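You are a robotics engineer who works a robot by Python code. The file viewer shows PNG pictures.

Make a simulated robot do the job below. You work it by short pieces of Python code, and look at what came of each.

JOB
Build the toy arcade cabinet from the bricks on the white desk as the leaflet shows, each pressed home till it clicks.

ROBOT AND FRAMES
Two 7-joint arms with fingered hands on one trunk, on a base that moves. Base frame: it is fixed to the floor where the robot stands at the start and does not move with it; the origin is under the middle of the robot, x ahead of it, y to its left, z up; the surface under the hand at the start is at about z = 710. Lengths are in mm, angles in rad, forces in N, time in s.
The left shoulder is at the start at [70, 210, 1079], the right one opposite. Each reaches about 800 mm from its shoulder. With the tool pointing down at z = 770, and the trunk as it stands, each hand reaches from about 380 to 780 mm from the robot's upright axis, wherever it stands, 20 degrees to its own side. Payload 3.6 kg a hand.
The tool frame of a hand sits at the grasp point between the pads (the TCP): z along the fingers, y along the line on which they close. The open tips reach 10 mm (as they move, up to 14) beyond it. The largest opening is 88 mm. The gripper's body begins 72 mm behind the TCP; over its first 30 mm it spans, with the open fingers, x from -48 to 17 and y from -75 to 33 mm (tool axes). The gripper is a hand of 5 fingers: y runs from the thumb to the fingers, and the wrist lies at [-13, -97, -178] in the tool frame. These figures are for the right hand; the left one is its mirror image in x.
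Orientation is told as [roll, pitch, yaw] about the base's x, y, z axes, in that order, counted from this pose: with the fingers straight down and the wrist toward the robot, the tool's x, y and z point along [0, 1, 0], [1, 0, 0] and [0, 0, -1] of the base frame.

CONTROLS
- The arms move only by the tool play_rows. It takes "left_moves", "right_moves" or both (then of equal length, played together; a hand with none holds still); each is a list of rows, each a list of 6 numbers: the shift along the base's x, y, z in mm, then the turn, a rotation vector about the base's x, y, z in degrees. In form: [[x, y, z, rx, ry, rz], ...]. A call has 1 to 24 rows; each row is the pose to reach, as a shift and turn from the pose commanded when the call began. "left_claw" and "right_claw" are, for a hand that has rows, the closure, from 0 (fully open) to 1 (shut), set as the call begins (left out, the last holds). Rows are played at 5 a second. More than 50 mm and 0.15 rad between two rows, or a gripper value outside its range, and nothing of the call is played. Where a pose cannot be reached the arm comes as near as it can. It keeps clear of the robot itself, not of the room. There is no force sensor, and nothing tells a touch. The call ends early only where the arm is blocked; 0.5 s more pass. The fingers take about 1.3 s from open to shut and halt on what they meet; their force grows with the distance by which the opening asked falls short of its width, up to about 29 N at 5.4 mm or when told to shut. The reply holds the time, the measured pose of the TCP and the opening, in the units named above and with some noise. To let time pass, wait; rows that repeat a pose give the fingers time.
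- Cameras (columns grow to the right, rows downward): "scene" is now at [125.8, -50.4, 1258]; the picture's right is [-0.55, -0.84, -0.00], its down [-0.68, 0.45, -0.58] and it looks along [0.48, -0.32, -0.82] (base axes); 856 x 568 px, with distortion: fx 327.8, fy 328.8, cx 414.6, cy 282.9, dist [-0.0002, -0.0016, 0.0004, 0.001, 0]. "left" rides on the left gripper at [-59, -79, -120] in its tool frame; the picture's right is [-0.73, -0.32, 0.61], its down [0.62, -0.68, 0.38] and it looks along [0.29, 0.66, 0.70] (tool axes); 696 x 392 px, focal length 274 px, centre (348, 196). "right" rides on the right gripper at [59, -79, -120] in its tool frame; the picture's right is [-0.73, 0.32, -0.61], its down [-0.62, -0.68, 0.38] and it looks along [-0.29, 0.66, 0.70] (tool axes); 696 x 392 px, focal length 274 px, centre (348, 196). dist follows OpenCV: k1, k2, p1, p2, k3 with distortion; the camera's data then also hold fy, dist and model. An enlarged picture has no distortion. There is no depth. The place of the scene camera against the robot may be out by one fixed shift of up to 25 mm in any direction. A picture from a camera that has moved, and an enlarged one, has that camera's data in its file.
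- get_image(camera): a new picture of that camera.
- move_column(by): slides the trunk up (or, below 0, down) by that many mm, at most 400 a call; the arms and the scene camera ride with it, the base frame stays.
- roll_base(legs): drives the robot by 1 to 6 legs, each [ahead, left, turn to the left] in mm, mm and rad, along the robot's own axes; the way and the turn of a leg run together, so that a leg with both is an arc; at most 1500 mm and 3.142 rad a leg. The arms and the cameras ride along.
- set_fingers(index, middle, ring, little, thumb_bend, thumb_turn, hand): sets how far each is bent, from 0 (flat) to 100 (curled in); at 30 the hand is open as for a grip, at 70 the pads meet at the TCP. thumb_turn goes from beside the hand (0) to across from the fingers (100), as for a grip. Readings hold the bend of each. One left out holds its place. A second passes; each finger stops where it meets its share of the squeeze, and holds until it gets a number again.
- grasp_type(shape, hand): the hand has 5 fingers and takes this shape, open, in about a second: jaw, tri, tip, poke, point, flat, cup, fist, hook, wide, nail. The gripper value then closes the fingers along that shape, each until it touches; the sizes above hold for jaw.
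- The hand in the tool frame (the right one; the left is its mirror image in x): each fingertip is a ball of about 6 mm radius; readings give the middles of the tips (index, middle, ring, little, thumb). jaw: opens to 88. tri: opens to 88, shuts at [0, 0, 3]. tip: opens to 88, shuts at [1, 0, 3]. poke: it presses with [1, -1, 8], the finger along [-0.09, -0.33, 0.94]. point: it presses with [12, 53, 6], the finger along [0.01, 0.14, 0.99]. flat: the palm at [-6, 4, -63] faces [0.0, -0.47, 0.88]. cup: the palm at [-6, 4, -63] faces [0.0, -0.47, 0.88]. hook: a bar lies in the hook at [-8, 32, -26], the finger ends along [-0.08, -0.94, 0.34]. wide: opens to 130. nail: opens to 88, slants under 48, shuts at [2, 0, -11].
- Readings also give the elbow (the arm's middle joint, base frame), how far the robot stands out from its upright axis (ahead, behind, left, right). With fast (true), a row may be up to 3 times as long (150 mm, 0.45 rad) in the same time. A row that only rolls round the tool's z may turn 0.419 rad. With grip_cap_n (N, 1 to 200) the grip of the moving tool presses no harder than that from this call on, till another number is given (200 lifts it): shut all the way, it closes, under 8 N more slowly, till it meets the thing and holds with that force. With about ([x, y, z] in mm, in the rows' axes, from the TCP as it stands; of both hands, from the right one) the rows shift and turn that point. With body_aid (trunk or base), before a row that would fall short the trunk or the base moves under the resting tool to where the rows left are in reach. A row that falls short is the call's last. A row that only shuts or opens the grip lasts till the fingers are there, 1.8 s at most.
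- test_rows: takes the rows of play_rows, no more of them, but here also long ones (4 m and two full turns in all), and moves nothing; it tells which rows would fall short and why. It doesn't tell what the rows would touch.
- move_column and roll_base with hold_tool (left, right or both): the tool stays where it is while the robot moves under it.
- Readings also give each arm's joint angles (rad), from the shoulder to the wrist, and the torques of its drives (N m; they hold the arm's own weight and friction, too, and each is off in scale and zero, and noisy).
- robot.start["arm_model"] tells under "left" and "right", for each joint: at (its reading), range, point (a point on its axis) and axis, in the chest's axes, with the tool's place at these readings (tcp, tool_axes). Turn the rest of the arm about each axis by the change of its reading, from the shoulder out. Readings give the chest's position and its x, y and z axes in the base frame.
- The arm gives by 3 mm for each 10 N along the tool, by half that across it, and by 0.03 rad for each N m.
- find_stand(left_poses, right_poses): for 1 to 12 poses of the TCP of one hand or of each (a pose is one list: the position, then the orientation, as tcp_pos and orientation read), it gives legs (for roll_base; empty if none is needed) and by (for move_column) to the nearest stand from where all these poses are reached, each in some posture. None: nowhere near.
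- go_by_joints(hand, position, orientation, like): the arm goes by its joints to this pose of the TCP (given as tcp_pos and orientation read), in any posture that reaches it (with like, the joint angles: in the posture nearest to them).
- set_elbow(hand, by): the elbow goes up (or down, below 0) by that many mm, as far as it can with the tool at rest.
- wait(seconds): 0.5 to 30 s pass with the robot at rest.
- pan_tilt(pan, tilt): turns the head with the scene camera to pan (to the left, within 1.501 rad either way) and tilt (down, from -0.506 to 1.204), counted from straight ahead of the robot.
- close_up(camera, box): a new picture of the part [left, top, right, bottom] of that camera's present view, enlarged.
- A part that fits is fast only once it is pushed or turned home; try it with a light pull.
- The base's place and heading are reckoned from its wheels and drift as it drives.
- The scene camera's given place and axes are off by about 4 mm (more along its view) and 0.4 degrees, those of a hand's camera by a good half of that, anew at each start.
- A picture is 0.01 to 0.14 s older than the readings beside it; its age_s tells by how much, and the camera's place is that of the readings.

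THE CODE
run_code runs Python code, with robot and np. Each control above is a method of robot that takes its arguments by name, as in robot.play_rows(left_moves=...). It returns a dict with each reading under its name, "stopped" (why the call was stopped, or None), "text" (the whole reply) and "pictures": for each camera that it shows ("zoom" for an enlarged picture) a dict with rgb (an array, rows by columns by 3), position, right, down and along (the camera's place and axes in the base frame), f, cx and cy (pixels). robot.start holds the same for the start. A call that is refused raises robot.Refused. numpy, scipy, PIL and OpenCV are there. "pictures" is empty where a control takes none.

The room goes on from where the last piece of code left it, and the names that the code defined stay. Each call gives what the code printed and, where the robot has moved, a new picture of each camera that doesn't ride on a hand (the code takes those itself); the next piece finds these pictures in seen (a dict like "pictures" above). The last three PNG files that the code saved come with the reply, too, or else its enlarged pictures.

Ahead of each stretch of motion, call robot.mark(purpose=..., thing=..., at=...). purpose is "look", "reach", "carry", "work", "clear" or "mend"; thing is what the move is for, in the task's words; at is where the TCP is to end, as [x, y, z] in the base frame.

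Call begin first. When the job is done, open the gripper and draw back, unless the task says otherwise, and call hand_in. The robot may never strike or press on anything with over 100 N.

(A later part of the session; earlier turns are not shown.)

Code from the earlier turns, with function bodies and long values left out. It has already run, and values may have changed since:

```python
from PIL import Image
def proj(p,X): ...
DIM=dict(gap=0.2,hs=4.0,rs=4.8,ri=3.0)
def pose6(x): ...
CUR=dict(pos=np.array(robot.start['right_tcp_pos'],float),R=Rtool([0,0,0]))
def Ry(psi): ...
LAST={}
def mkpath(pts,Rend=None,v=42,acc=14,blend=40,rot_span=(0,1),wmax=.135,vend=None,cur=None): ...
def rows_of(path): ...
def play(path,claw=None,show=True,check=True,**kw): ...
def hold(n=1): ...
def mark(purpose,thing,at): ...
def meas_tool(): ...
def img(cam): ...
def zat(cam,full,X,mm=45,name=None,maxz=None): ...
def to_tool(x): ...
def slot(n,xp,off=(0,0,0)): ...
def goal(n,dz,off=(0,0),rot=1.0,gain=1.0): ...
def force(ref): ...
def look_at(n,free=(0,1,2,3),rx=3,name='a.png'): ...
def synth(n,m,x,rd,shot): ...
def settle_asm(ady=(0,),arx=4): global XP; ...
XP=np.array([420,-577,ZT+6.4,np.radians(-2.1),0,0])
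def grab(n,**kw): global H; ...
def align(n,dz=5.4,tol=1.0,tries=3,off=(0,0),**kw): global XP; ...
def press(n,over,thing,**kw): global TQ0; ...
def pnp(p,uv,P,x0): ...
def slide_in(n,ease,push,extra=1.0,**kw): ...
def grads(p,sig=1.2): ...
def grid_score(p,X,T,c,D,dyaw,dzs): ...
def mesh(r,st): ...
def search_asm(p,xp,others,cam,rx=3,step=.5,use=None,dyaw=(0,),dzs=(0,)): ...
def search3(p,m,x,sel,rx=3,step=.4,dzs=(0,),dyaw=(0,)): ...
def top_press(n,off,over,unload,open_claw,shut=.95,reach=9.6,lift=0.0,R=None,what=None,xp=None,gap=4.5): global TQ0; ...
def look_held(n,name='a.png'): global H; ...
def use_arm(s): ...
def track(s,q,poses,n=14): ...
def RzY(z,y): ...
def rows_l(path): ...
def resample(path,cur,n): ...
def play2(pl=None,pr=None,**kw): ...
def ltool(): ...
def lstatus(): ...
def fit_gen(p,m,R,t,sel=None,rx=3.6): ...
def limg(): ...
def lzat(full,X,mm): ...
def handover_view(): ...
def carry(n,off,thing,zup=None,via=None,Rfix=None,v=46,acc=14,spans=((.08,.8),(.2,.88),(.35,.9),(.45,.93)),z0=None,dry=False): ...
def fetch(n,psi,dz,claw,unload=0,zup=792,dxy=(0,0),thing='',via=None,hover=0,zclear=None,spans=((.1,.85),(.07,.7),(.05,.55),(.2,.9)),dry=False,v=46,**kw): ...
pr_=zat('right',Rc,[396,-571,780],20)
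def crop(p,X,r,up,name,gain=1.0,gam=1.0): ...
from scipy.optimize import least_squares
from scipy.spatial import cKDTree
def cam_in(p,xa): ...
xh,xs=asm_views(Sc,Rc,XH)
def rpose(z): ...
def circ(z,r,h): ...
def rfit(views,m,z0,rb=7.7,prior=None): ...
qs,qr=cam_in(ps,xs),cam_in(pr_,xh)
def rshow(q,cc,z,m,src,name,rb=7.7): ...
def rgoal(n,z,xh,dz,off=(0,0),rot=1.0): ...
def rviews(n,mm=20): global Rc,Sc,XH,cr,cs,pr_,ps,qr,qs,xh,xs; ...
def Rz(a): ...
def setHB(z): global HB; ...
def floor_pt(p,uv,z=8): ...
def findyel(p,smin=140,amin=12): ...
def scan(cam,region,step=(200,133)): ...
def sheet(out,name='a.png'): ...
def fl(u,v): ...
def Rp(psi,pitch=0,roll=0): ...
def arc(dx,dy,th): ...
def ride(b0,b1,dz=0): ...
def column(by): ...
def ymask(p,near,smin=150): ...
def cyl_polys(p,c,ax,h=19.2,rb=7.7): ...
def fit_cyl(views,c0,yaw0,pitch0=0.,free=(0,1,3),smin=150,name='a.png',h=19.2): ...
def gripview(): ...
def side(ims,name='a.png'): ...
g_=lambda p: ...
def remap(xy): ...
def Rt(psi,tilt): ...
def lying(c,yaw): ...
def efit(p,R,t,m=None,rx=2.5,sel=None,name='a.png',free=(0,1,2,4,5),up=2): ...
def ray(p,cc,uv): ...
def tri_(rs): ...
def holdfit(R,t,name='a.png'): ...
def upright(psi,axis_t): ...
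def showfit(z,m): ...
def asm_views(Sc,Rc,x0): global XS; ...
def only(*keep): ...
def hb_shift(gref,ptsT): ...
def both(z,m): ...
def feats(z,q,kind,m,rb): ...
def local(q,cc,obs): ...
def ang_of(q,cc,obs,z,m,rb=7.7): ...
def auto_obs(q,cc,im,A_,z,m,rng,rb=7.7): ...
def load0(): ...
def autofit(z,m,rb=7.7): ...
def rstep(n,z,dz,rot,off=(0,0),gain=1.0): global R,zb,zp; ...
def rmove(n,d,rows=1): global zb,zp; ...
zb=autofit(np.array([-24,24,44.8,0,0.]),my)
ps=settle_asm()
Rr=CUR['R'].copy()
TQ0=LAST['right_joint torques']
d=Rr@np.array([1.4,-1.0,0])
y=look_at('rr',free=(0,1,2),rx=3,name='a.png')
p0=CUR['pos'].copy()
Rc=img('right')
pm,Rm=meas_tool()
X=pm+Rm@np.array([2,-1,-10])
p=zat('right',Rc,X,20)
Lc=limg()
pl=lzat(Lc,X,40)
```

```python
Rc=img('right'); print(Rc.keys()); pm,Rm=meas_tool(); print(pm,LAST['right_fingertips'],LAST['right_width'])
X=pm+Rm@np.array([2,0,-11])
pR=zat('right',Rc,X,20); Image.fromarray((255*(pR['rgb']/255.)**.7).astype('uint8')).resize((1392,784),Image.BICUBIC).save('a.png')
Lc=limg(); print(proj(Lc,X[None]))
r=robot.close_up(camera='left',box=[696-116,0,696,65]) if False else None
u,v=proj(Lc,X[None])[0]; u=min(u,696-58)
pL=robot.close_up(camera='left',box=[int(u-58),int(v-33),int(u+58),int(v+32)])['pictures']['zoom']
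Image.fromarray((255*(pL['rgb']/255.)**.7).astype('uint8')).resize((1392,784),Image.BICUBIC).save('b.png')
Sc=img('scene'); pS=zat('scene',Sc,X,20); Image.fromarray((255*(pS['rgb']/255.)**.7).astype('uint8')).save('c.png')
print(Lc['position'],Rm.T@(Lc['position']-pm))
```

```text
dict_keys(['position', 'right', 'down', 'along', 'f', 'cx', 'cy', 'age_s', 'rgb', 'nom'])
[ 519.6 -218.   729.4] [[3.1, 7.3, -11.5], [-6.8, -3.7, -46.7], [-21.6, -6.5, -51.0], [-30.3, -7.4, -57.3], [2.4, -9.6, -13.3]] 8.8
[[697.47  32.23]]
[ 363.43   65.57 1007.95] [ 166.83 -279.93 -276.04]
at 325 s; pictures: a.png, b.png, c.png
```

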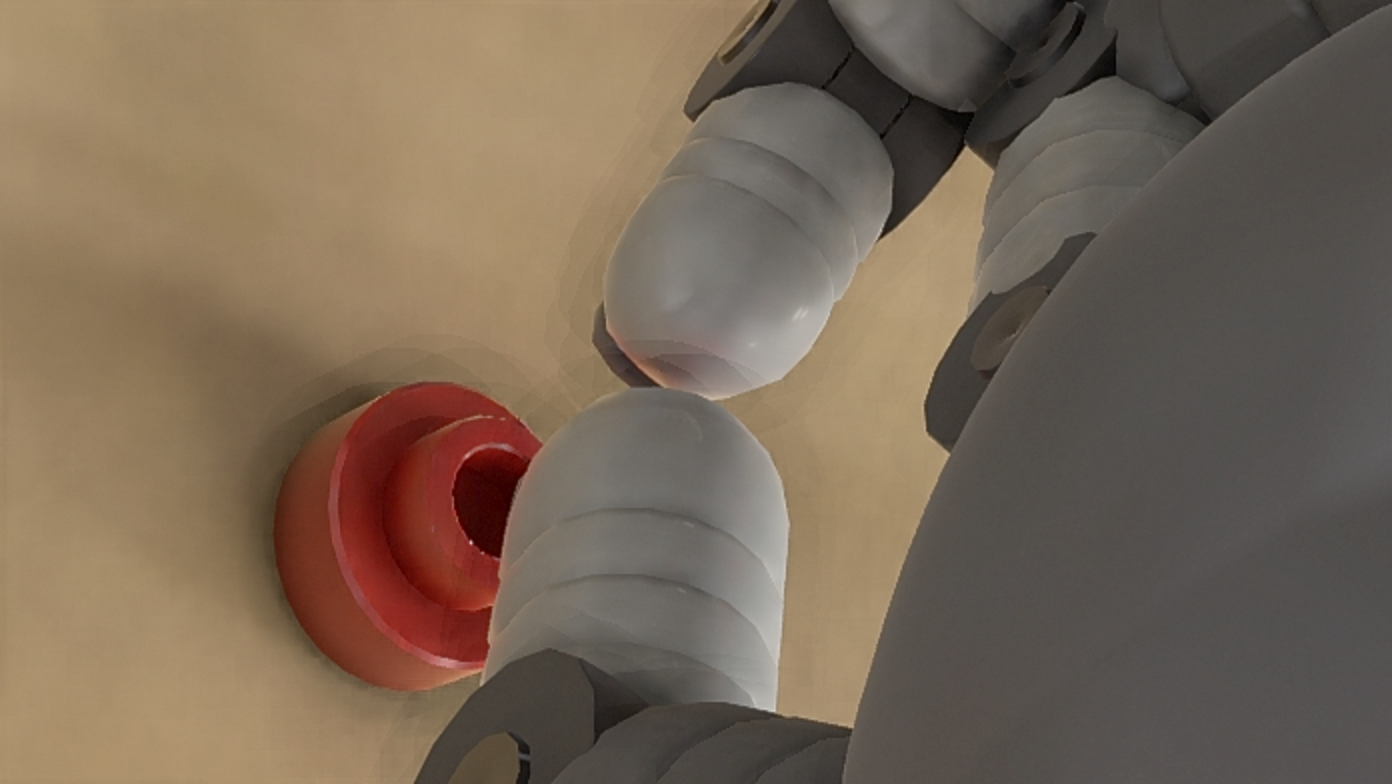

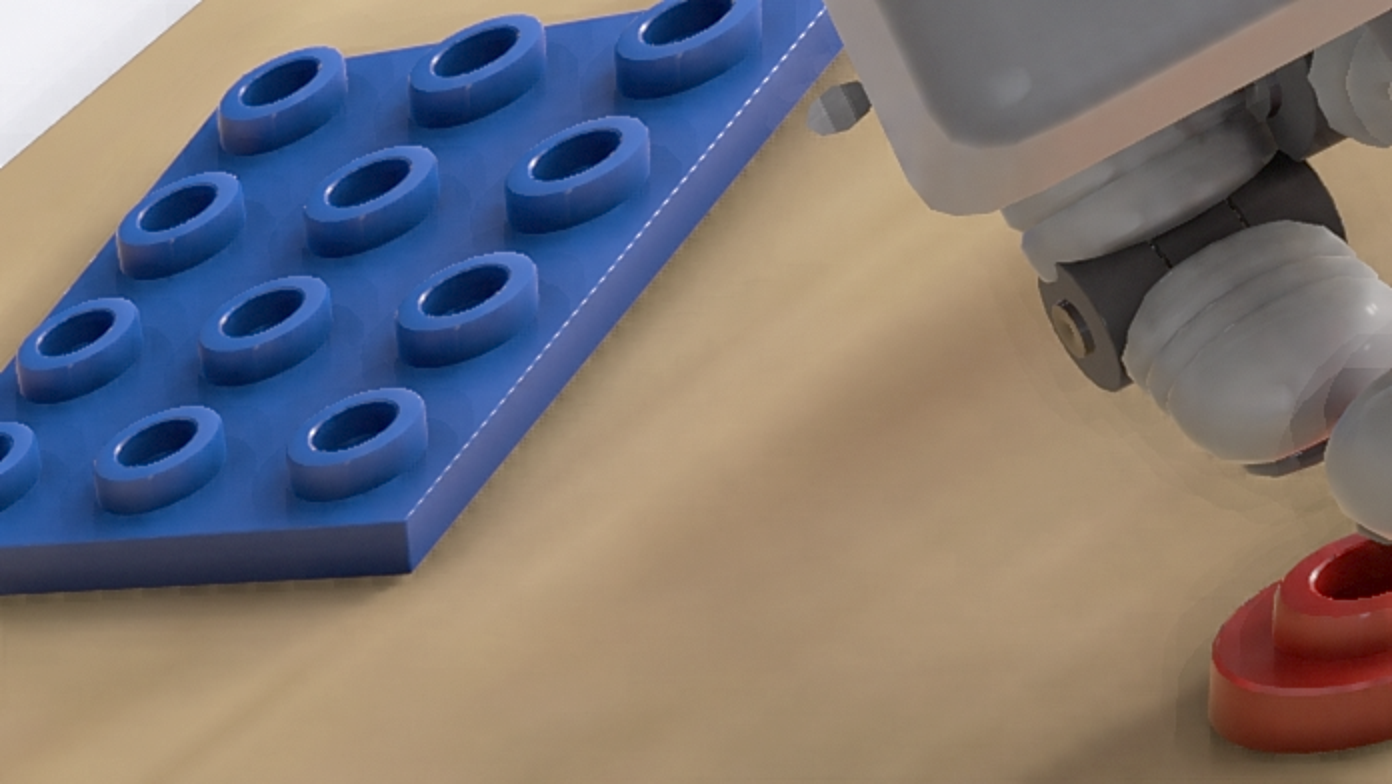

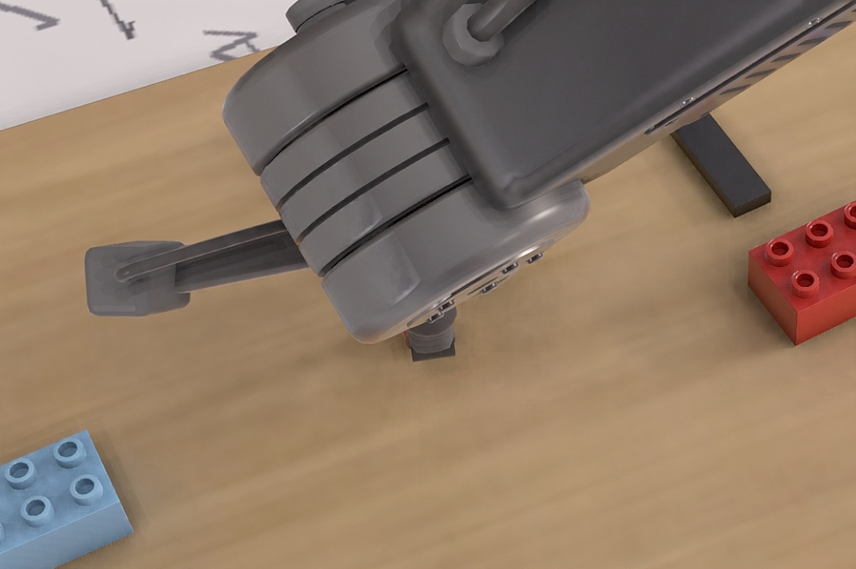

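```python
y=look_at('rr',free=(0,1),rx=4,name='a.png')
pm,Rm=meas_tool(); p0=CUR['pos'].copy()
Hh=to_tool(y); d=Rr@np.array([Hh[1][0]-2.3,Hh[1][1]+1.0,0]); d[2]=718.6-p0[2]; print(d)
mark('mend','the red round plate',p0+d)
play([(p0+d*[.5,.5,.15],Rr),(p0+d*[1,1,.5],Rr),(p0+d*[1,1,.85],Rr),(p0+d,Rr)],claw=.76,grip_cap_n=5)
y=look_at('rr',free=(0,1),rx=4,name='a.png'); y=look_at('rr',free=(0,1,2),rx=4,name='a.png')
```

```text
held [ 519.99 -216.8   723.4 ] [0. 0. 0.] [(12, 0.78, 0.58)]
in tool [ 1.24 -0.21  6.  ] rot  vs map [-0.81  1.6   0.  ]
[  0.15  -1.31 -11.4 ]
t 326.6 stop None | tcp [ 520.3 -217.9  719. ] err [0.17 1.1  0.4 ] rot err deg [ 0.31  0.42 -0.14] | w 21.0 chest z 1083.2
   q [1.555, 0.658, -2.168, 1.808, 0.7, -1.185, 2.044] tq [11.61, -0.4, 4.85, 0.32, -0.43, -0.09, 0.05] 
   tips [[1.7, 16.4, -10.7], [-6.9, -2.7, -39.4], [-21.4, -6.1, -46.6], [-30.7, -6.8, -53.0], [2.4, -17.0, -10.8]] bend [71.0, 93.0, 95.0, 96.0, 50.0, 100.0]
held [ 518.52 -215.38  723.4 ] [0. 0. 0.] [(26, 0.81, 0.54)]
in tool [ 1.29 -2.84 -4.37] rot  vs map [-2.28  3.02  0.  ]
held [ 519.01 -216.16  721.4 ] [0. 0. 0.] [(22, 0.51, 0.68)]
in tool [ 0.86 -2.01 -2.38] rot  vs map [-1.79  2.24 -2.  ]
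at 327 s; pictures: scene, a.png
```

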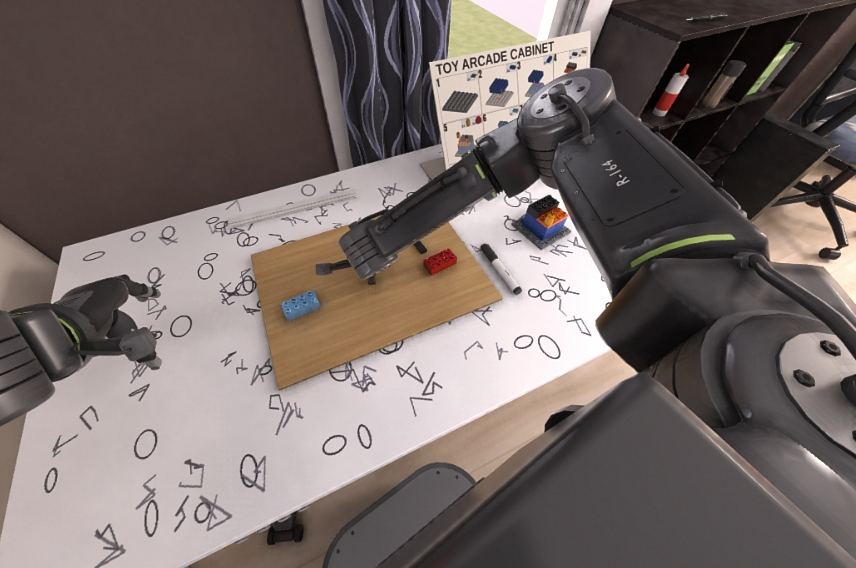

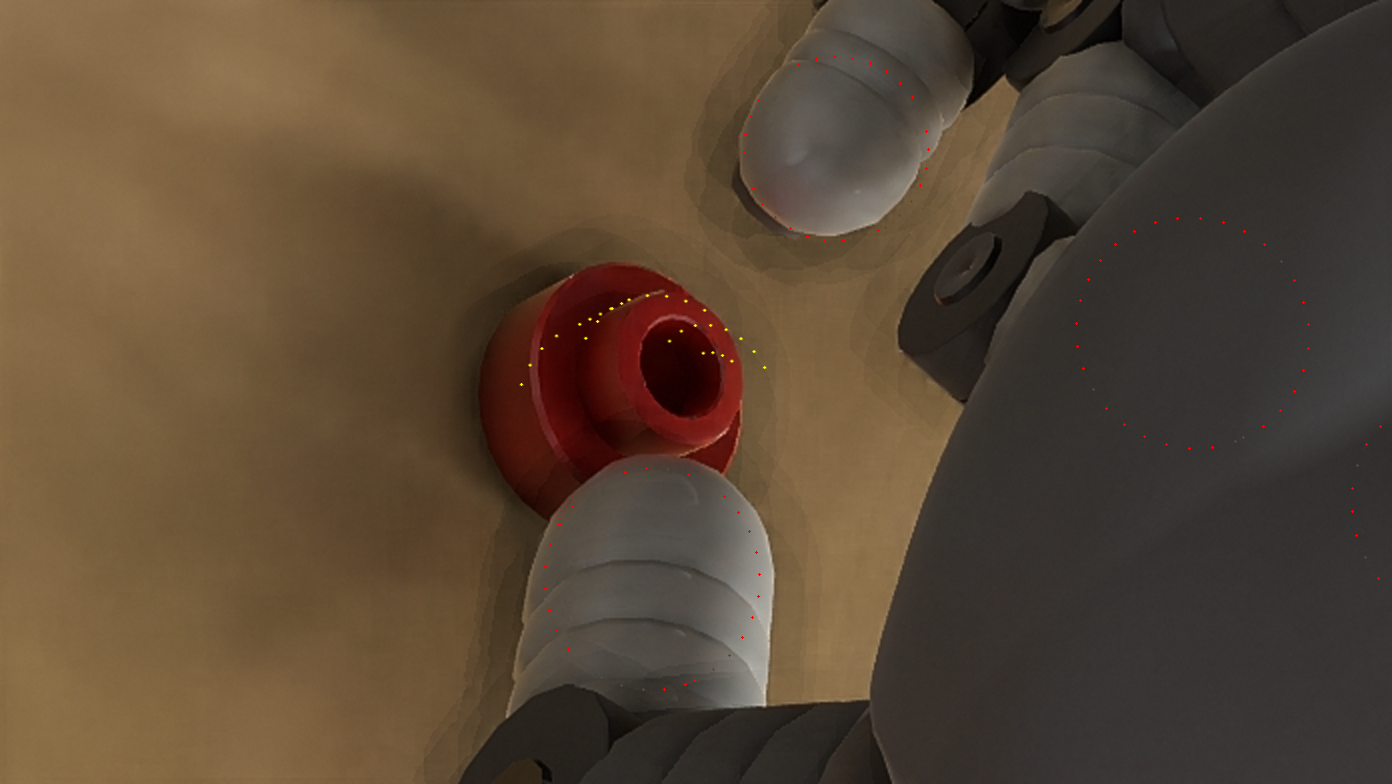

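```python
import cv2
from scipy import ndimage as ndi
print(DIM)
def rrpts(q,z,h=6.4,rb=7.75,rs=4.68,ri=2.95,hs=4.35):
    Rq,b=rpose(z); a=np.linspace(0,2*np.pi,180,endpoint=False); C=np.c_[np.cos(a),np.sin(a),0*a]
    P=lambda r,zz: proj(q,(C*r+[0,0,zz])@Rq.T+b)
    def hull(U):
        hh=cv2.convexHull(U.astype(np.float32))[:,0].astype(float); out=[]
        for i in range(len(hh)):
            p0,p1=hh[i],hh[(i+1)%len(hh)]; k=max(1,int(np.linalg.norm(p1-p0)/.5)); out+=[p0+(p1-p0)*j/k for j in range(k)]
        return hh,np.array(out)
    h1,s1=hull(np.r_[P(rb,.25),P(rb,h-.25),P(rb-.25,0),P(rb-.25,h)]); h2,s2=hull(np.r_[P(rs,h),P(rs,h+hs-.25),P(rs-.25,h+hs)])
    ins=lambda hh,S:np.array([cv2.pointPolygonTest(hh.astype(np.float32),(float(u),float(v)),False)>0 for u,v in S])
    return np.r_[s1[~ins(h2,s1)],s2[~ins(h1,s2)]],hull(P(ri,h+hs))[1],P(rb,h),P(rs,h+hs)
def rrobs(p,th=.58):
    im=cv2.GaussianBlur(p['rgb'].astype(float),(0,0),1.0); s=im.sum(2)+12; red=(im[...,0]+4)/s
    gr=(im[...,1]+1)/(im[...,0]+1); m=gr<.42
    lab,k=ndi.label(m); sz=ndi.sum(m,lab,range(1,k+1)); m=ndi.binary_fill_holes(lab==np.argmax(sz)+1)
    cs_=max(cv2.findContours(m.astype('uint8'),cv2.RETR_EXTERNAL,cv2.CHAIN_APPROX_NONE)[0],key=len)[:,0].astype(float)
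    sat=(im.max(2)-im.min(2))/(im.max(2)+1); grey=(im[...,2]/(im[...,1]+1)>.85)&(gr>.6)
    near=ndi.binary_dilation(grey,iterations=7); ok=~near[cs_[:,1].astype(int),cs_[:,0].astype(int)]
    return cs_[ok][::3]+.0,m,im
def rrshow(p,q,z,obs=None,name='a.png',up=2):
    im=cv2.resize((255*(p['rgb']/255.)**.7).astype('uint8'),None,fx=up,fy=up,interpolation=cv2.INTER_CUBIC)
    for S,st in zip(rrpts(q,z),(16,16,4,5)):
        for u,v in S[::st]: cv2.circle(im,(int((u+.5)*up),int((v+.5)*up)),1,(0,255,255),-1)
    if obs is not None:
        for u,v in obs: cv2.circle(im,(int((u+.5)*up),int((v+.5)*up)),1,(0,255,0),-1)
    Image.fromarray(im).save(name)
Rc=img('right'); pm,Rm=meas_tool(); pR=zat('right',Rc,pm+Rm@np.array([2,0,-5]),20)
ob,mk,im=rrobs(pR); z0=np.r_[520.8,-217.5,716.5,0,0]; rrshow(pR,pR,z0,ob)
```

```text
{'gap': 0.22, 'hs': 4.35, 'rs': 4.63, 'ri': 2.87}
at 327 s; pictures: a.png
```

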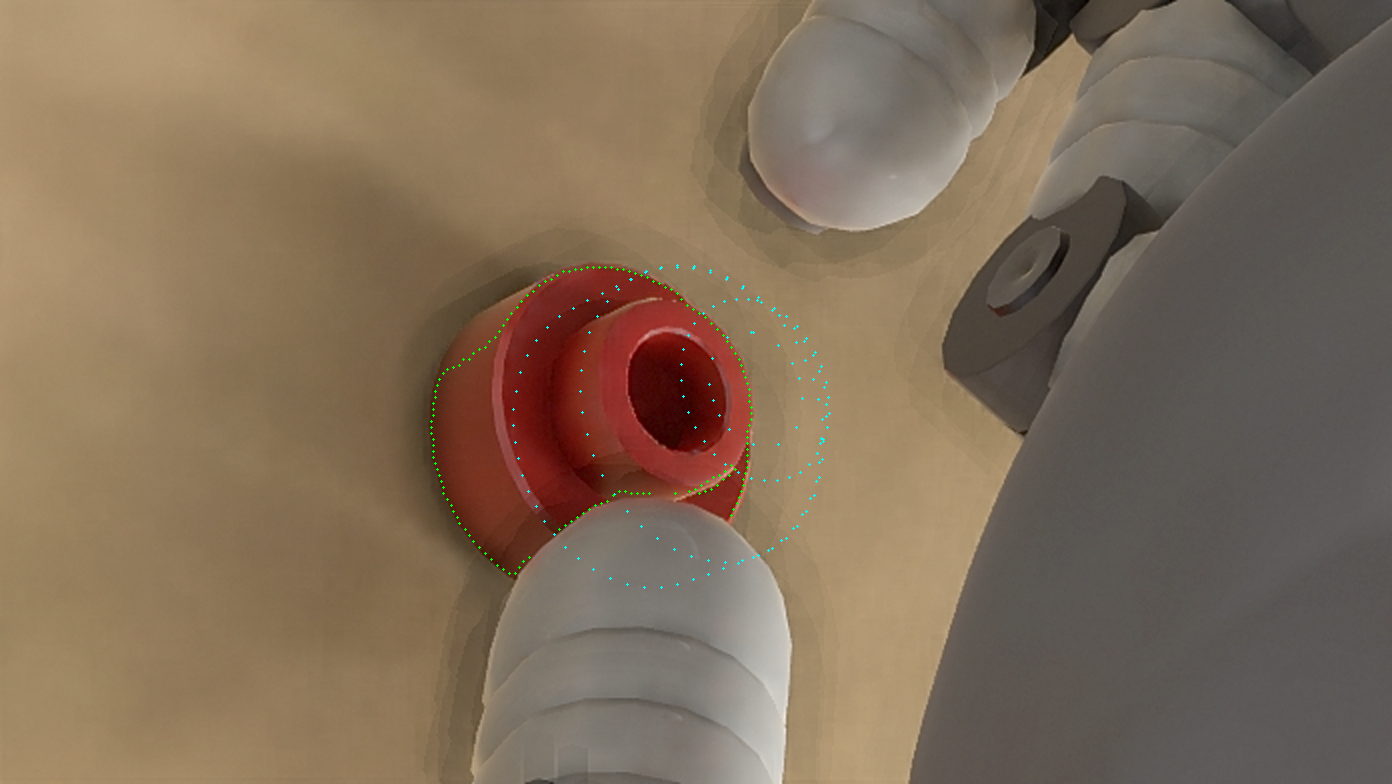

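```python
def rr_edges(p,q,z,rng,hide=None):
    im=cv2.GaussianBlur(255*(p['rgb']/255.)**.7,(0,0),.8); out=[]
    sil,hole,top,so=rrpts(q,z); Rq,b=rpose(z)
    grey=(im[...,2]/(im[...,0]+1)>.8)&(im[...,1]/(im[...,0]+1)>.85); grey=ndi.binary_opening(grey,iterations=2); near=ndi.binary_dilation(grey,iterations=3)
    for k,S in enumerate((sil,hole)):
        T=cKDTree(S)
        for i in range(0,len(S),8):
            nb=S[T.query_ball_point(S[i],2.5)]; w,V=np.linalg.eigh(np.cov(nb.T)); n=V[:,0]
            if w[0]>.05*w[1]: continue
            if hide is not None and hide(S[i]*2): continue
            ts=np.arange(-rng,rng+.01,.25); U=S[i]+ts[:,None]*n
            if U.min()<2 or U[:,0].max()>im.shape[1]-3 or U[:,1].max()>im.shape[0]-3: continue
            if near[int(S[i][1]),int(S[i][0])]: continue
            v=np.stack([ndi.map_coordinates(im[...,c],[U[:,1],U[:,0]],order=1) for c in range(3)],1); g=np.linalg.norm(v[4:]-v[:-4],axis=1); j=np.argmax(g*(1-.3*abs(ts[2:-2])/rng))
            if g[j]>3 and 0<j<len(g)-1: out.append((k,*U[j+2]))
    return np.array(out)
def rr_fit(views,z0,free=(0,1,2),rngs=(8,5,3,2.5),prior=None):
    z=np.array(z0,float); free=list(free); st=np.array([.05,.05,.1,.004,.004])[free]
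    for rng in rngs:
        E=[rr_edges(p,q,z,rng*(sc if sc else 1),hd) for p,q,hd,sc in views]
        def res(f):
            zz=z.copy(); zz[free]=f; out=[]
            for (p,q,hd,sc),e in zip(views,E):
                S=rrpts(q,zz); mm=np.linalg.norm(q['position']-zz[:3])/q['f']
                for k in (0,1):
                    ee=e[e[:,0]==k][:,1:] if len(e) else np.zeros((0,2))
                    if len(ee):
                        dd,ii=cKDTree(S[k]).query(ee,k=2); a_,b_=S[k][ii[:,0]],S[k][ii[:,1]]; t=b_-a_; t/=np.linalg.norm(t,axis=1)[:,None]+1e-9
                        n=np.c_[-t[:,1],t[:,0]]; cen=S[k].mean(0); n*=np.sign(((a_-cen)*n).sum(1))[:,None]
                        out+=list(((ee-a_)*n).sum(1)*mm)
            if prior is not None: out+=list((zz-prior[0])*prior[1])
            return np.array(out)
        s=least_squares(res,z[free],jac=lambda f:np.array([(res(f+e)-res(f-e))/(2*e.sum()) for e in np.diag(st)]).T,loss='cauchy',f_scale=.12,x_scale=st*20,max_nfev=12); z[free]=s.x
    r_=res(s.x); print('rr',z[:3].round(2),'tilt',np.degrees(z[3:]).round(1),'n',[len(e) for e in E],'med',np.median(abs(r_)).round(3)); return z,E
def from_hole(q,uv,zb,h=6.4):
    d=q['along']+q['right']*(uv[0]-q['cx'])/q['f']+q['down']*(uv[1]-q['cy'])/q['f']; X=q['position']+d*(zb+h+4.35-q['position'][2])/d[2]; return np.r_[X[:2],zb,0,0]
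z0=from_hole(pR,(339,195.5),716.5)
for fr in ((0,1),(0,1,2),(0,1,2,3,4)):
    z,E=rr_fit([(pR,pR,None,None)],z0,fr); print('  foot in tool',Rm.T@(z[:3]-pm))
    if fr==(0,1,2): rrshow(pR,pR,z,E[0][:,1:])
```

```text
rr [ 520.28 -212.45  716.5 ] tilt [0. 0.] n [114] med 0.072
  foot in tool [ 4.7  -2.73  2.53]
rr [ 519.73 -211.43  718.01] tilt [0. 0.] n [121] med 0.025
  foot in tool [ 5.31 -3.74  1.03]
rr [ 519.82 -211.53  717.93] tilt [-0.4 -0.6] n [121] med 0.023
  foot in tool [ 5.27 -3.6   1.11]
at 327 s; pictures: a.png
```

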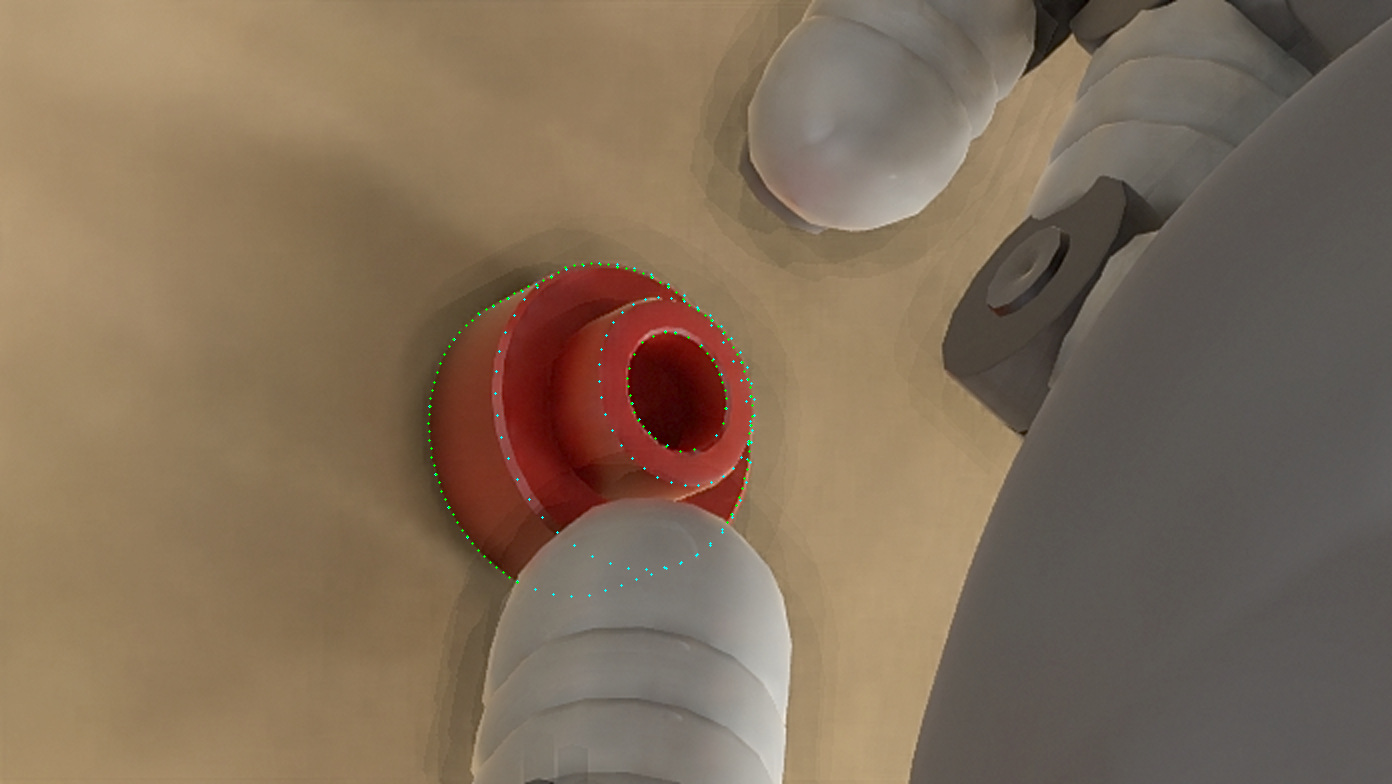

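```python
p0=CUR['pos'].copy(); d=Rr@np.array([2.6,-2.5,0]); d[2]=-.8
play([(p0+d*[.8,.8,.3],Rr),(p0+d,Rr)])
def rr_hand(zw,free=(0,1,2),name='a.png',rngs=(14,8,5,3,2.5)):
    global pR,Rc,pm,Rm
    Rc=img('right'); pm,Rm=meas_tool(); pR=zat('right',Rc,zw[:3]+[0,0,5],20)
    z,E=rr_fit([(pR,pR,None,None)],zw,free,rngs); rrshow(pR,pR,z,E[0][:,1:],name); print('  foot in tool',Rm.T@(z[:3]-pm),'axis in tool',Rm.T@rpose(z)[0][:,2]); return z
zw=np.r_[520.05,-212.0,717.2,0,0]; zw=rr_hand(zw,(0,1)); zw2=rr_hand(zw)
```

```text
t 327.3 stop None | tcp [ 520.3 -215.8  716.6] err [ 1.03 -0.3  -1.2 ] rot err deg [ 0.26  0.45 -0.14] | w 21.0 chest z 1083.2
   q [1.55, 0.648, -2.164, 1.803, 0.7, -1.19, 2.047] tq [11.32, -0.28, 4.61, 0.3, -0.44, -0.09, 0.05] 
   tips [[1.7, 16.4, -10.7], [-6.9, -2.7, -39.4], [-21.4, -6.1, -46.6], [-30.7, -6.8, -53.0], [2.4, -17.0, -10.8]] bend [71.0, 93.0, 95.0, 96.0, 50.0, 100.0]
rr [ 519.59 -212.73  717.2 ] tilt [0. 0.] n [115] med 0.029
  foot in tool [ 2.3  -2.16 -0.58] axis in tool [ 0.   -0.01 -1.  ]
rr [ 519.77 -213.09  716.73] tilt [0. 0.] n [116] med 0.027
  foot in tool [ 2.08 -1.82 -0.12] axis in tool [ 0.   -0.01 -1.  ]
at 327 s; pictures: scene, a.png
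```

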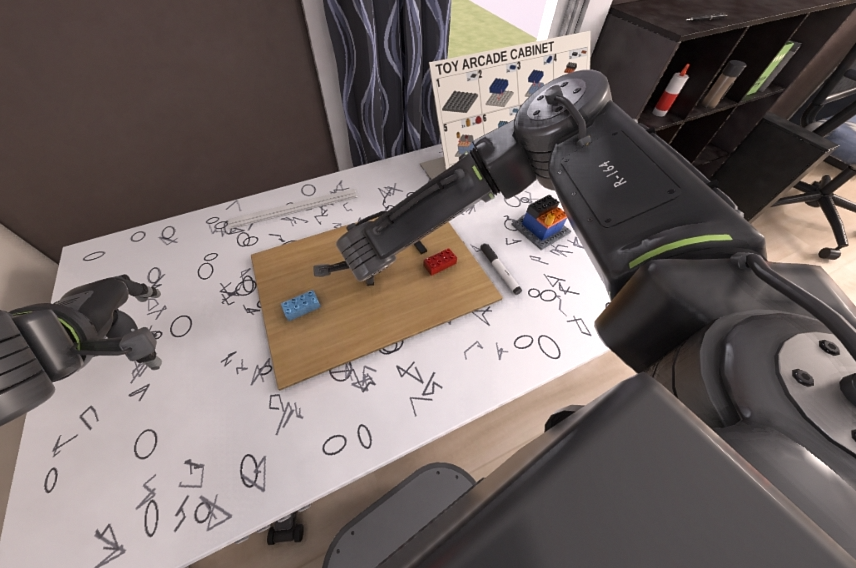

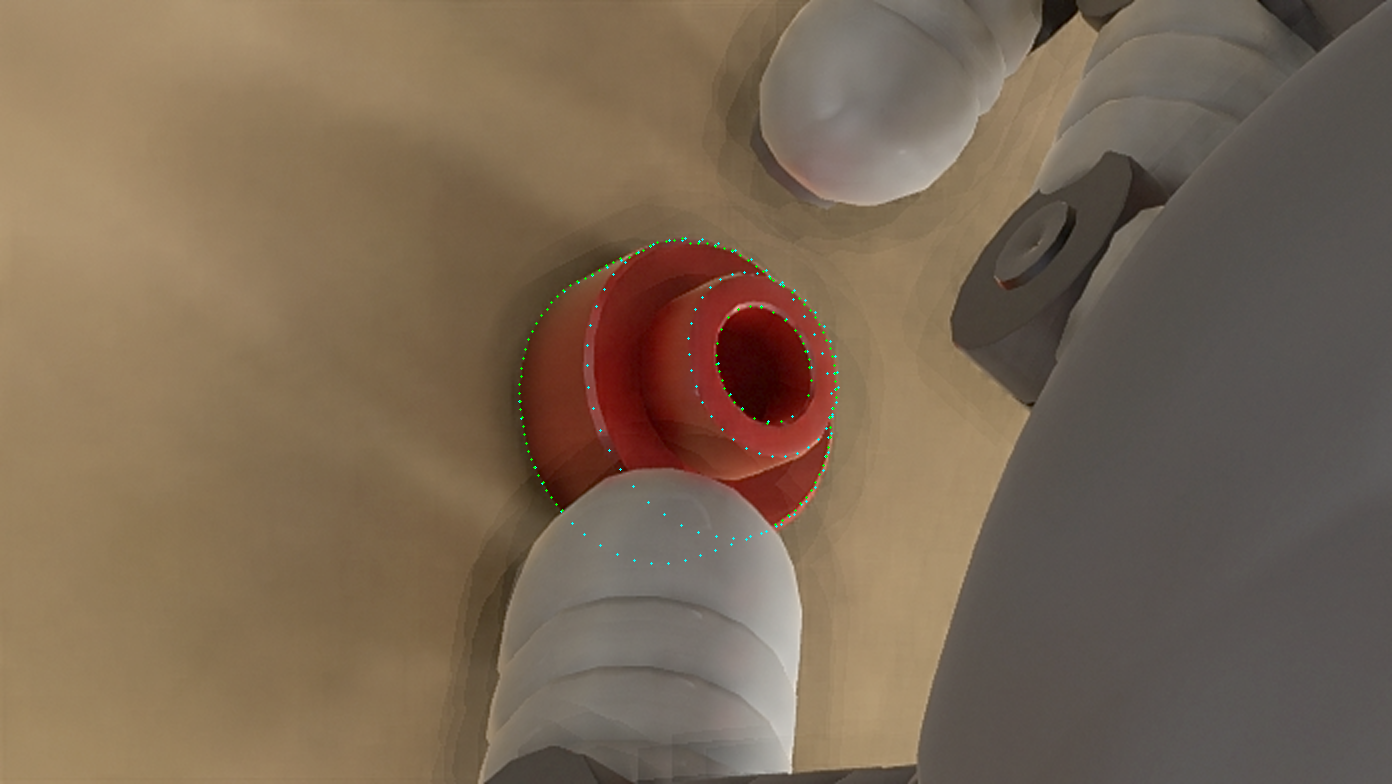

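```python
p0=CUR['pos'].copy(); d=Rr@np.array([0,-1.0,0]); d[2]=.7
play([(p0+d,Rr)]*6,claw=1.0,grip_cap_n=5)
zw=rr_hand(zw,(0,1,2,3,4))
```

```text
t 328.8 stop None | tcp [ 518.7 -214.3  717.7] err [ 0.3  0.7 -0.8] rot err deg [ 0.31  0.42 -0.14] | w 12.4 chest z 1083.3
   q [1.55, 0.651, -2.164, 1.808, 0.7, -1.194, 2.051] tq [11.93, 0.32, 4.39, 0.65, -0.28, 0.03, 0.02] 
   tips [[3.1, 11.4, -11.2], [-6.9, -3.1, -45.1], [-21.3, -5.7, -52.2], [-29.6, -6.5, -56.8], [2.3, -12.6, -12.2]] bend [73.0, 98.0, 99.0, 100.0, 50.0, 100.0]
rr [ 520.04 -211.89  717.18] tilt [-0.4 -1.1] n [107] med 0.019
  foot in tool [ 2.75 -0.05  0.52] axis in tool [-0.   -0.03 -1.  ]
at 329 s; pictures: scene, a.png
```

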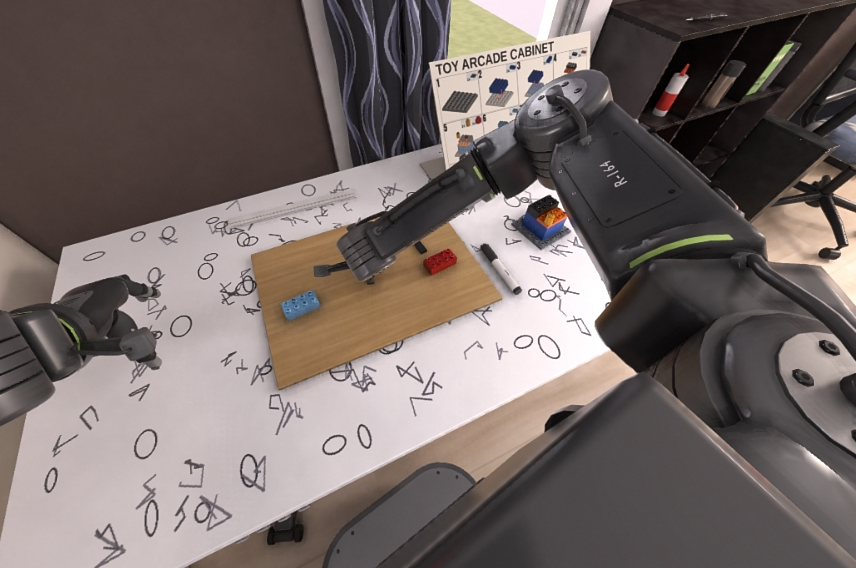

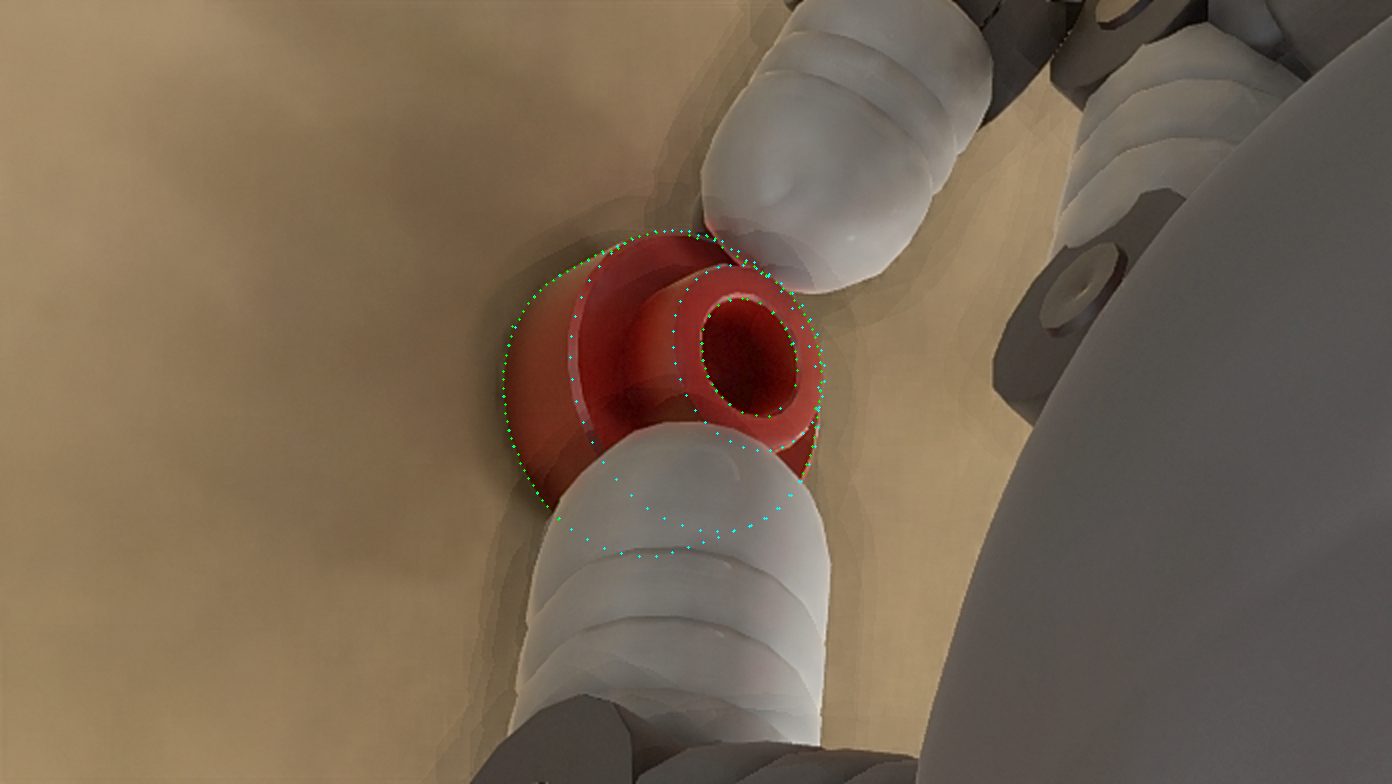

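```python
p0=CUR['pos'].copy()
mark('carry','the red round plate',slot('rr',XP)[1]+[0,0,-6])
play([(p0+[0,0,z],Rr) for z in (-1.3,-1.5,3,10,17)])
z0=zw.copy(); z0[2]+=18; zw=rr_hand(z0,(0,1,2,3,4))
```

```text
t 330.3 stop None | tcp [ 519.5 -214.8  734.8] err [ 1.1  0.2 -0.7] rot err deg [ 0.31  0.42 -0.02] | w 10.6 chest z 1090.8
   q [1.569, 0.66, -2.152, 1.827, 0.717, -1.21, 2.033] tq [12.43, 0.21, 4.94, 0.84, -0.31, -0.27, 0.0] 
   tips [[2.3, 9.5, -10.9], [-7.4, -2.3, -48.2], [-21.1, -4.4, -53.9], [-31.2, -5.2, -58.0], [2.3, -12.6, -12.2]] bend [73.0, 100.0, 100.0, 100.0, 50.0, 100.0]
rr [ 520.59 -212.16  733.18] tilt [-0.2  1.6] n [108] med 0.028
  foot in tool [ 2.83 -0.37  1.63] axis in tool [ 0.02  0.01 -1.  ]
at 330 s; pictures: scene, a.png
```

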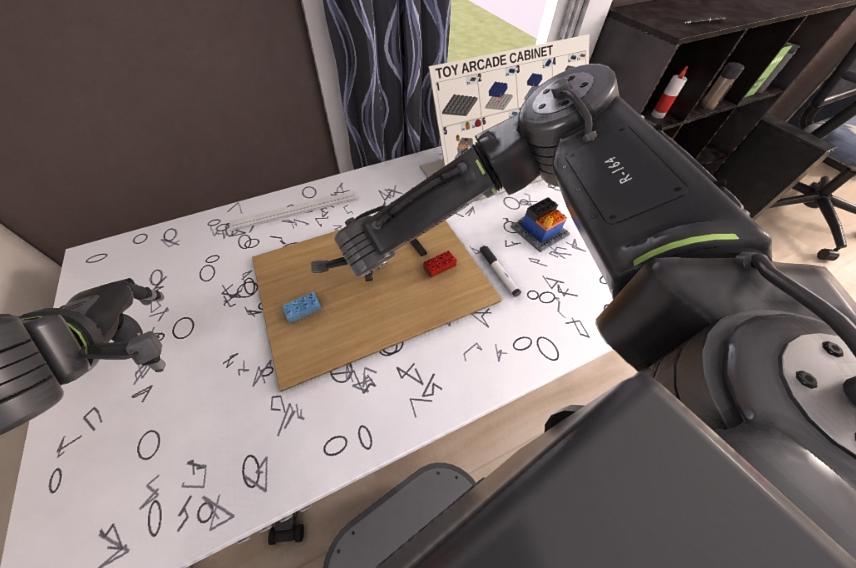

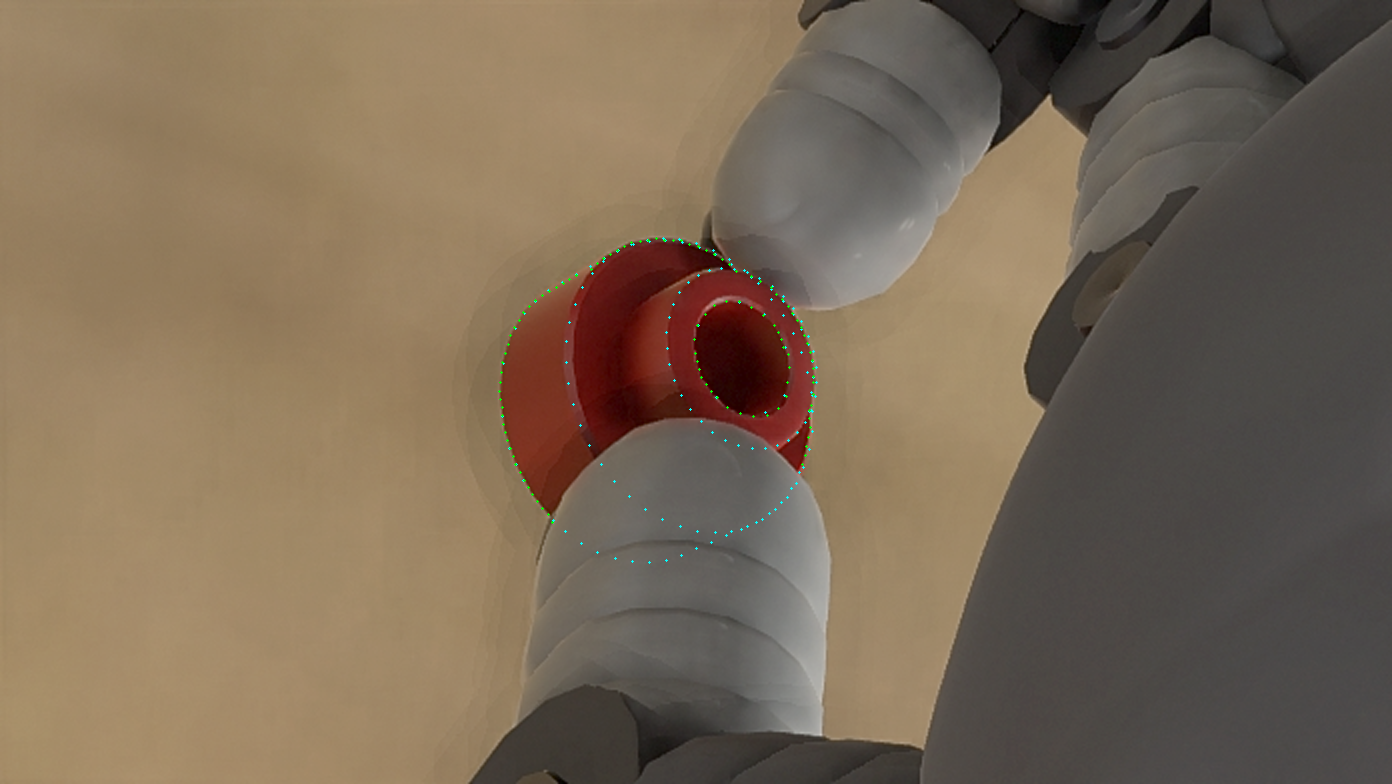

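```python
HB=(Rm.T@rpose(zw)[0],np.array([3.1,-.7,1.0]))
XH=XP.copy()
Rp=Ry(-34); foot=slot('rr',XP)[1]+[0,0,-6.4+8.0]; pos=foot-Rp@HB[1]; print(pos)
path=mkpath([[CUR['pos'][0]-8,CUR['pos'][1]-15,770],[430,-480,785],[pos[0],pos[1]+10,815],[pos[0],pos[1],795],pos],Rp,rot_span=(.1,.8),vend=5,v=38,acc=9,blend=25)
print([tuple(np.round(p).astype(int)) for p,_ in path]); t=robot.test_rows(right_moves=rows_of(path[:24]))['text']; print(len(path),t[:200])
```

```text
[ 383.66 -633.55  769.23]
[(np.int64(517), np.int64(-217), np.int64(741)), (np.int64(514), np.int64(-223), np.int64(754)), (np.int64(508), np.int64(-239), np.int64(768)), (np.int64(498), np.int64(-269), np.int64(772)), (np.int64(487), np.int64(-304), np.int64(774)), (np.int64(475), np.int64(-339), np.int64(777)), (np.int64(464), np.int64(-374), np.int64(779)), (np.int64(453), np.int64(-409), np.int64(781)), (np.int64(442), np.int64(-444), np.int64(783)), (np.int64(430), np.int64(-479), np.int64(786)), (np.int64(419), np.int64(-514), np.int64(792)), (np.int64(408), np.int64(-548), np.int64(799)), (np.int64(399), np.int64(-577), np.int64(805)), (np.int64(390), np.int64(-603), np.int64(811)), (np.int64(384), np.int64(-624), np.int64(810)), (np.int64(384), np.int64(-632), np.int64(794)), (np.int64(384), np.int64(-633), np.int64(781)), (np.int64(384), np.int64(-634), np.int64(773)), (np.int64(384), np.int64(-634), np.int64(769))]
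19 every row is in reach
right fingertips at the last pose, as now bent (base frame): [[393.0, -636.0, 780.0], [378.0, -638.0, 817.0], [368.0, -649.0, 823.0], [362.0, -656.0, 827.0], [374.0, -624.0, 781.
at 330 s; pictures: scene
```

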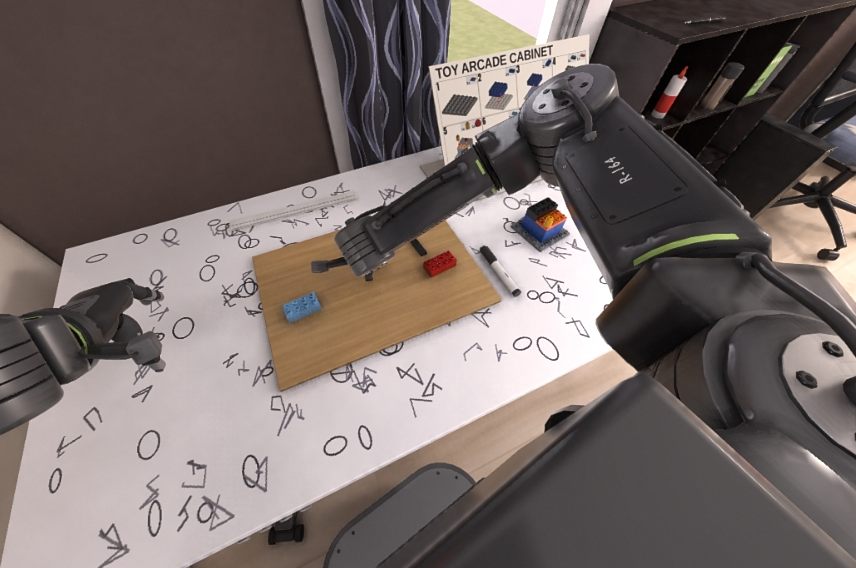

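```python
play(path)
def rrviews(use=(0,1),free=(0,1,2,3,4),hs=None,hr=None,rngs=(12,8,5,3,2.5),z0=None,fit=True):
    global Sc,Rc,xh,xs,ps,pr_,qs,qr,XH,zb,pm,Rm
    Sc=img('scene'); Rc=img('right'); xh,xs=asm_views(Sc,Rc,XH); XH=xh.copy(); S=np.array([-24,-24,44.8])
    pm,Rm=meas_tool(); Rw,bw=Rm@HB[0],pm+Rm@HB[1]; Ra,ta=pose6(xh); b=Ra.T@(bw-ta); ax=(Ra.T@Rw)[:,2]
    z=np.r_[b,-np.arcsin(ax[1]),np.arcsin(ax[0])]; print('predicted',(z[:3]-S).round(2),np.degrees(z[3:]).round(1))
    if z0 is not None: z=np.array(z0,float)
    c=bw+[0,0,3]; ps=zat('scene',Sc,c,20); pr_=zat('right',Rc,c,20); qs,qr=cam_in(ps,xs),cam_in(pr_,xh)
    V=[(ps,qs,hs,.4),(pr_,qr,hr,1)]; E=None
    if fit:
        z,E=rr_fit([V[i] for i in use],z,free,rngs); print('OFFSET',(z[:3]-S).round(2))
    zb=z; rrpics(z,E,use); return z
def rrpics(z,E=None,use=()):
    ob={i:E[k][:,1:] for k,i in enumerate(use) if len(E[k])} if E is not None else {}
    rrshow(ps,qs,z,ob.get(0),'a.png',5); rrshow(pr_,qr,z,ob.get(1),'b.png',2)
    u,v=proj(qs,z[None,:3])[0]*5; A=Image.open('a.png').crop((int(u-450),int(v-400),int(u+450),int(v+275)))
    u,v=proj(qr,z[None,:3])[0]*2; B=Image.open('b.png').crop((int(u-400),int(v-340),int(u+500),int(v+335)))
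    Image.fromarray(np.hstack([np.array(A),np.array(B)])).save('c.png'); only('c.png')
z=rrviews(use=(1,))
```

```text
t 335.3 stop None | tcp [ 384.4 -633.2  768.8] err [ 0.74  0.35 -0.43] rot err deg [ 0.18  0.36 -0.09] | w 9.5 chest z 1089.8
   q [1.663, 1.691, -2.108, 1.574, 1.061, -0.593, 0.801] tq [4.52, -0.67, 5.81, 0.48, -0.23, 0.41, 0.08] 
   tips [[3.6, 8.5, -10.6], [-7.4, -2.3, -48.2], [-21.1, -4.4, -53.9], [-31.2, -5.2, -58.0], [2.9, -12.7, -10.7]] bend [74.0, 100.0, 100.0, 100.0, 50.0, 100.0]
asm [ 410.01 -606.53  715.79] yaw [-1.62  0.09  0.15] n 838 med 0.33 in 0.93
asm [ 409.42 -607.02  715.58] yaw [-1.47  0.    0.  ] n 1185 med 0.39 in 0.88
predicted [ 0.09 -0.31  7.18] [-0.3  1.4]
rr [-23.9  -24.    51.08] tilt [-1.7 -2.4] n [86] med 0.026
OFFSET [ 0.1  -0.    6.28]
at 335 s; pictures: scene, c.png
```

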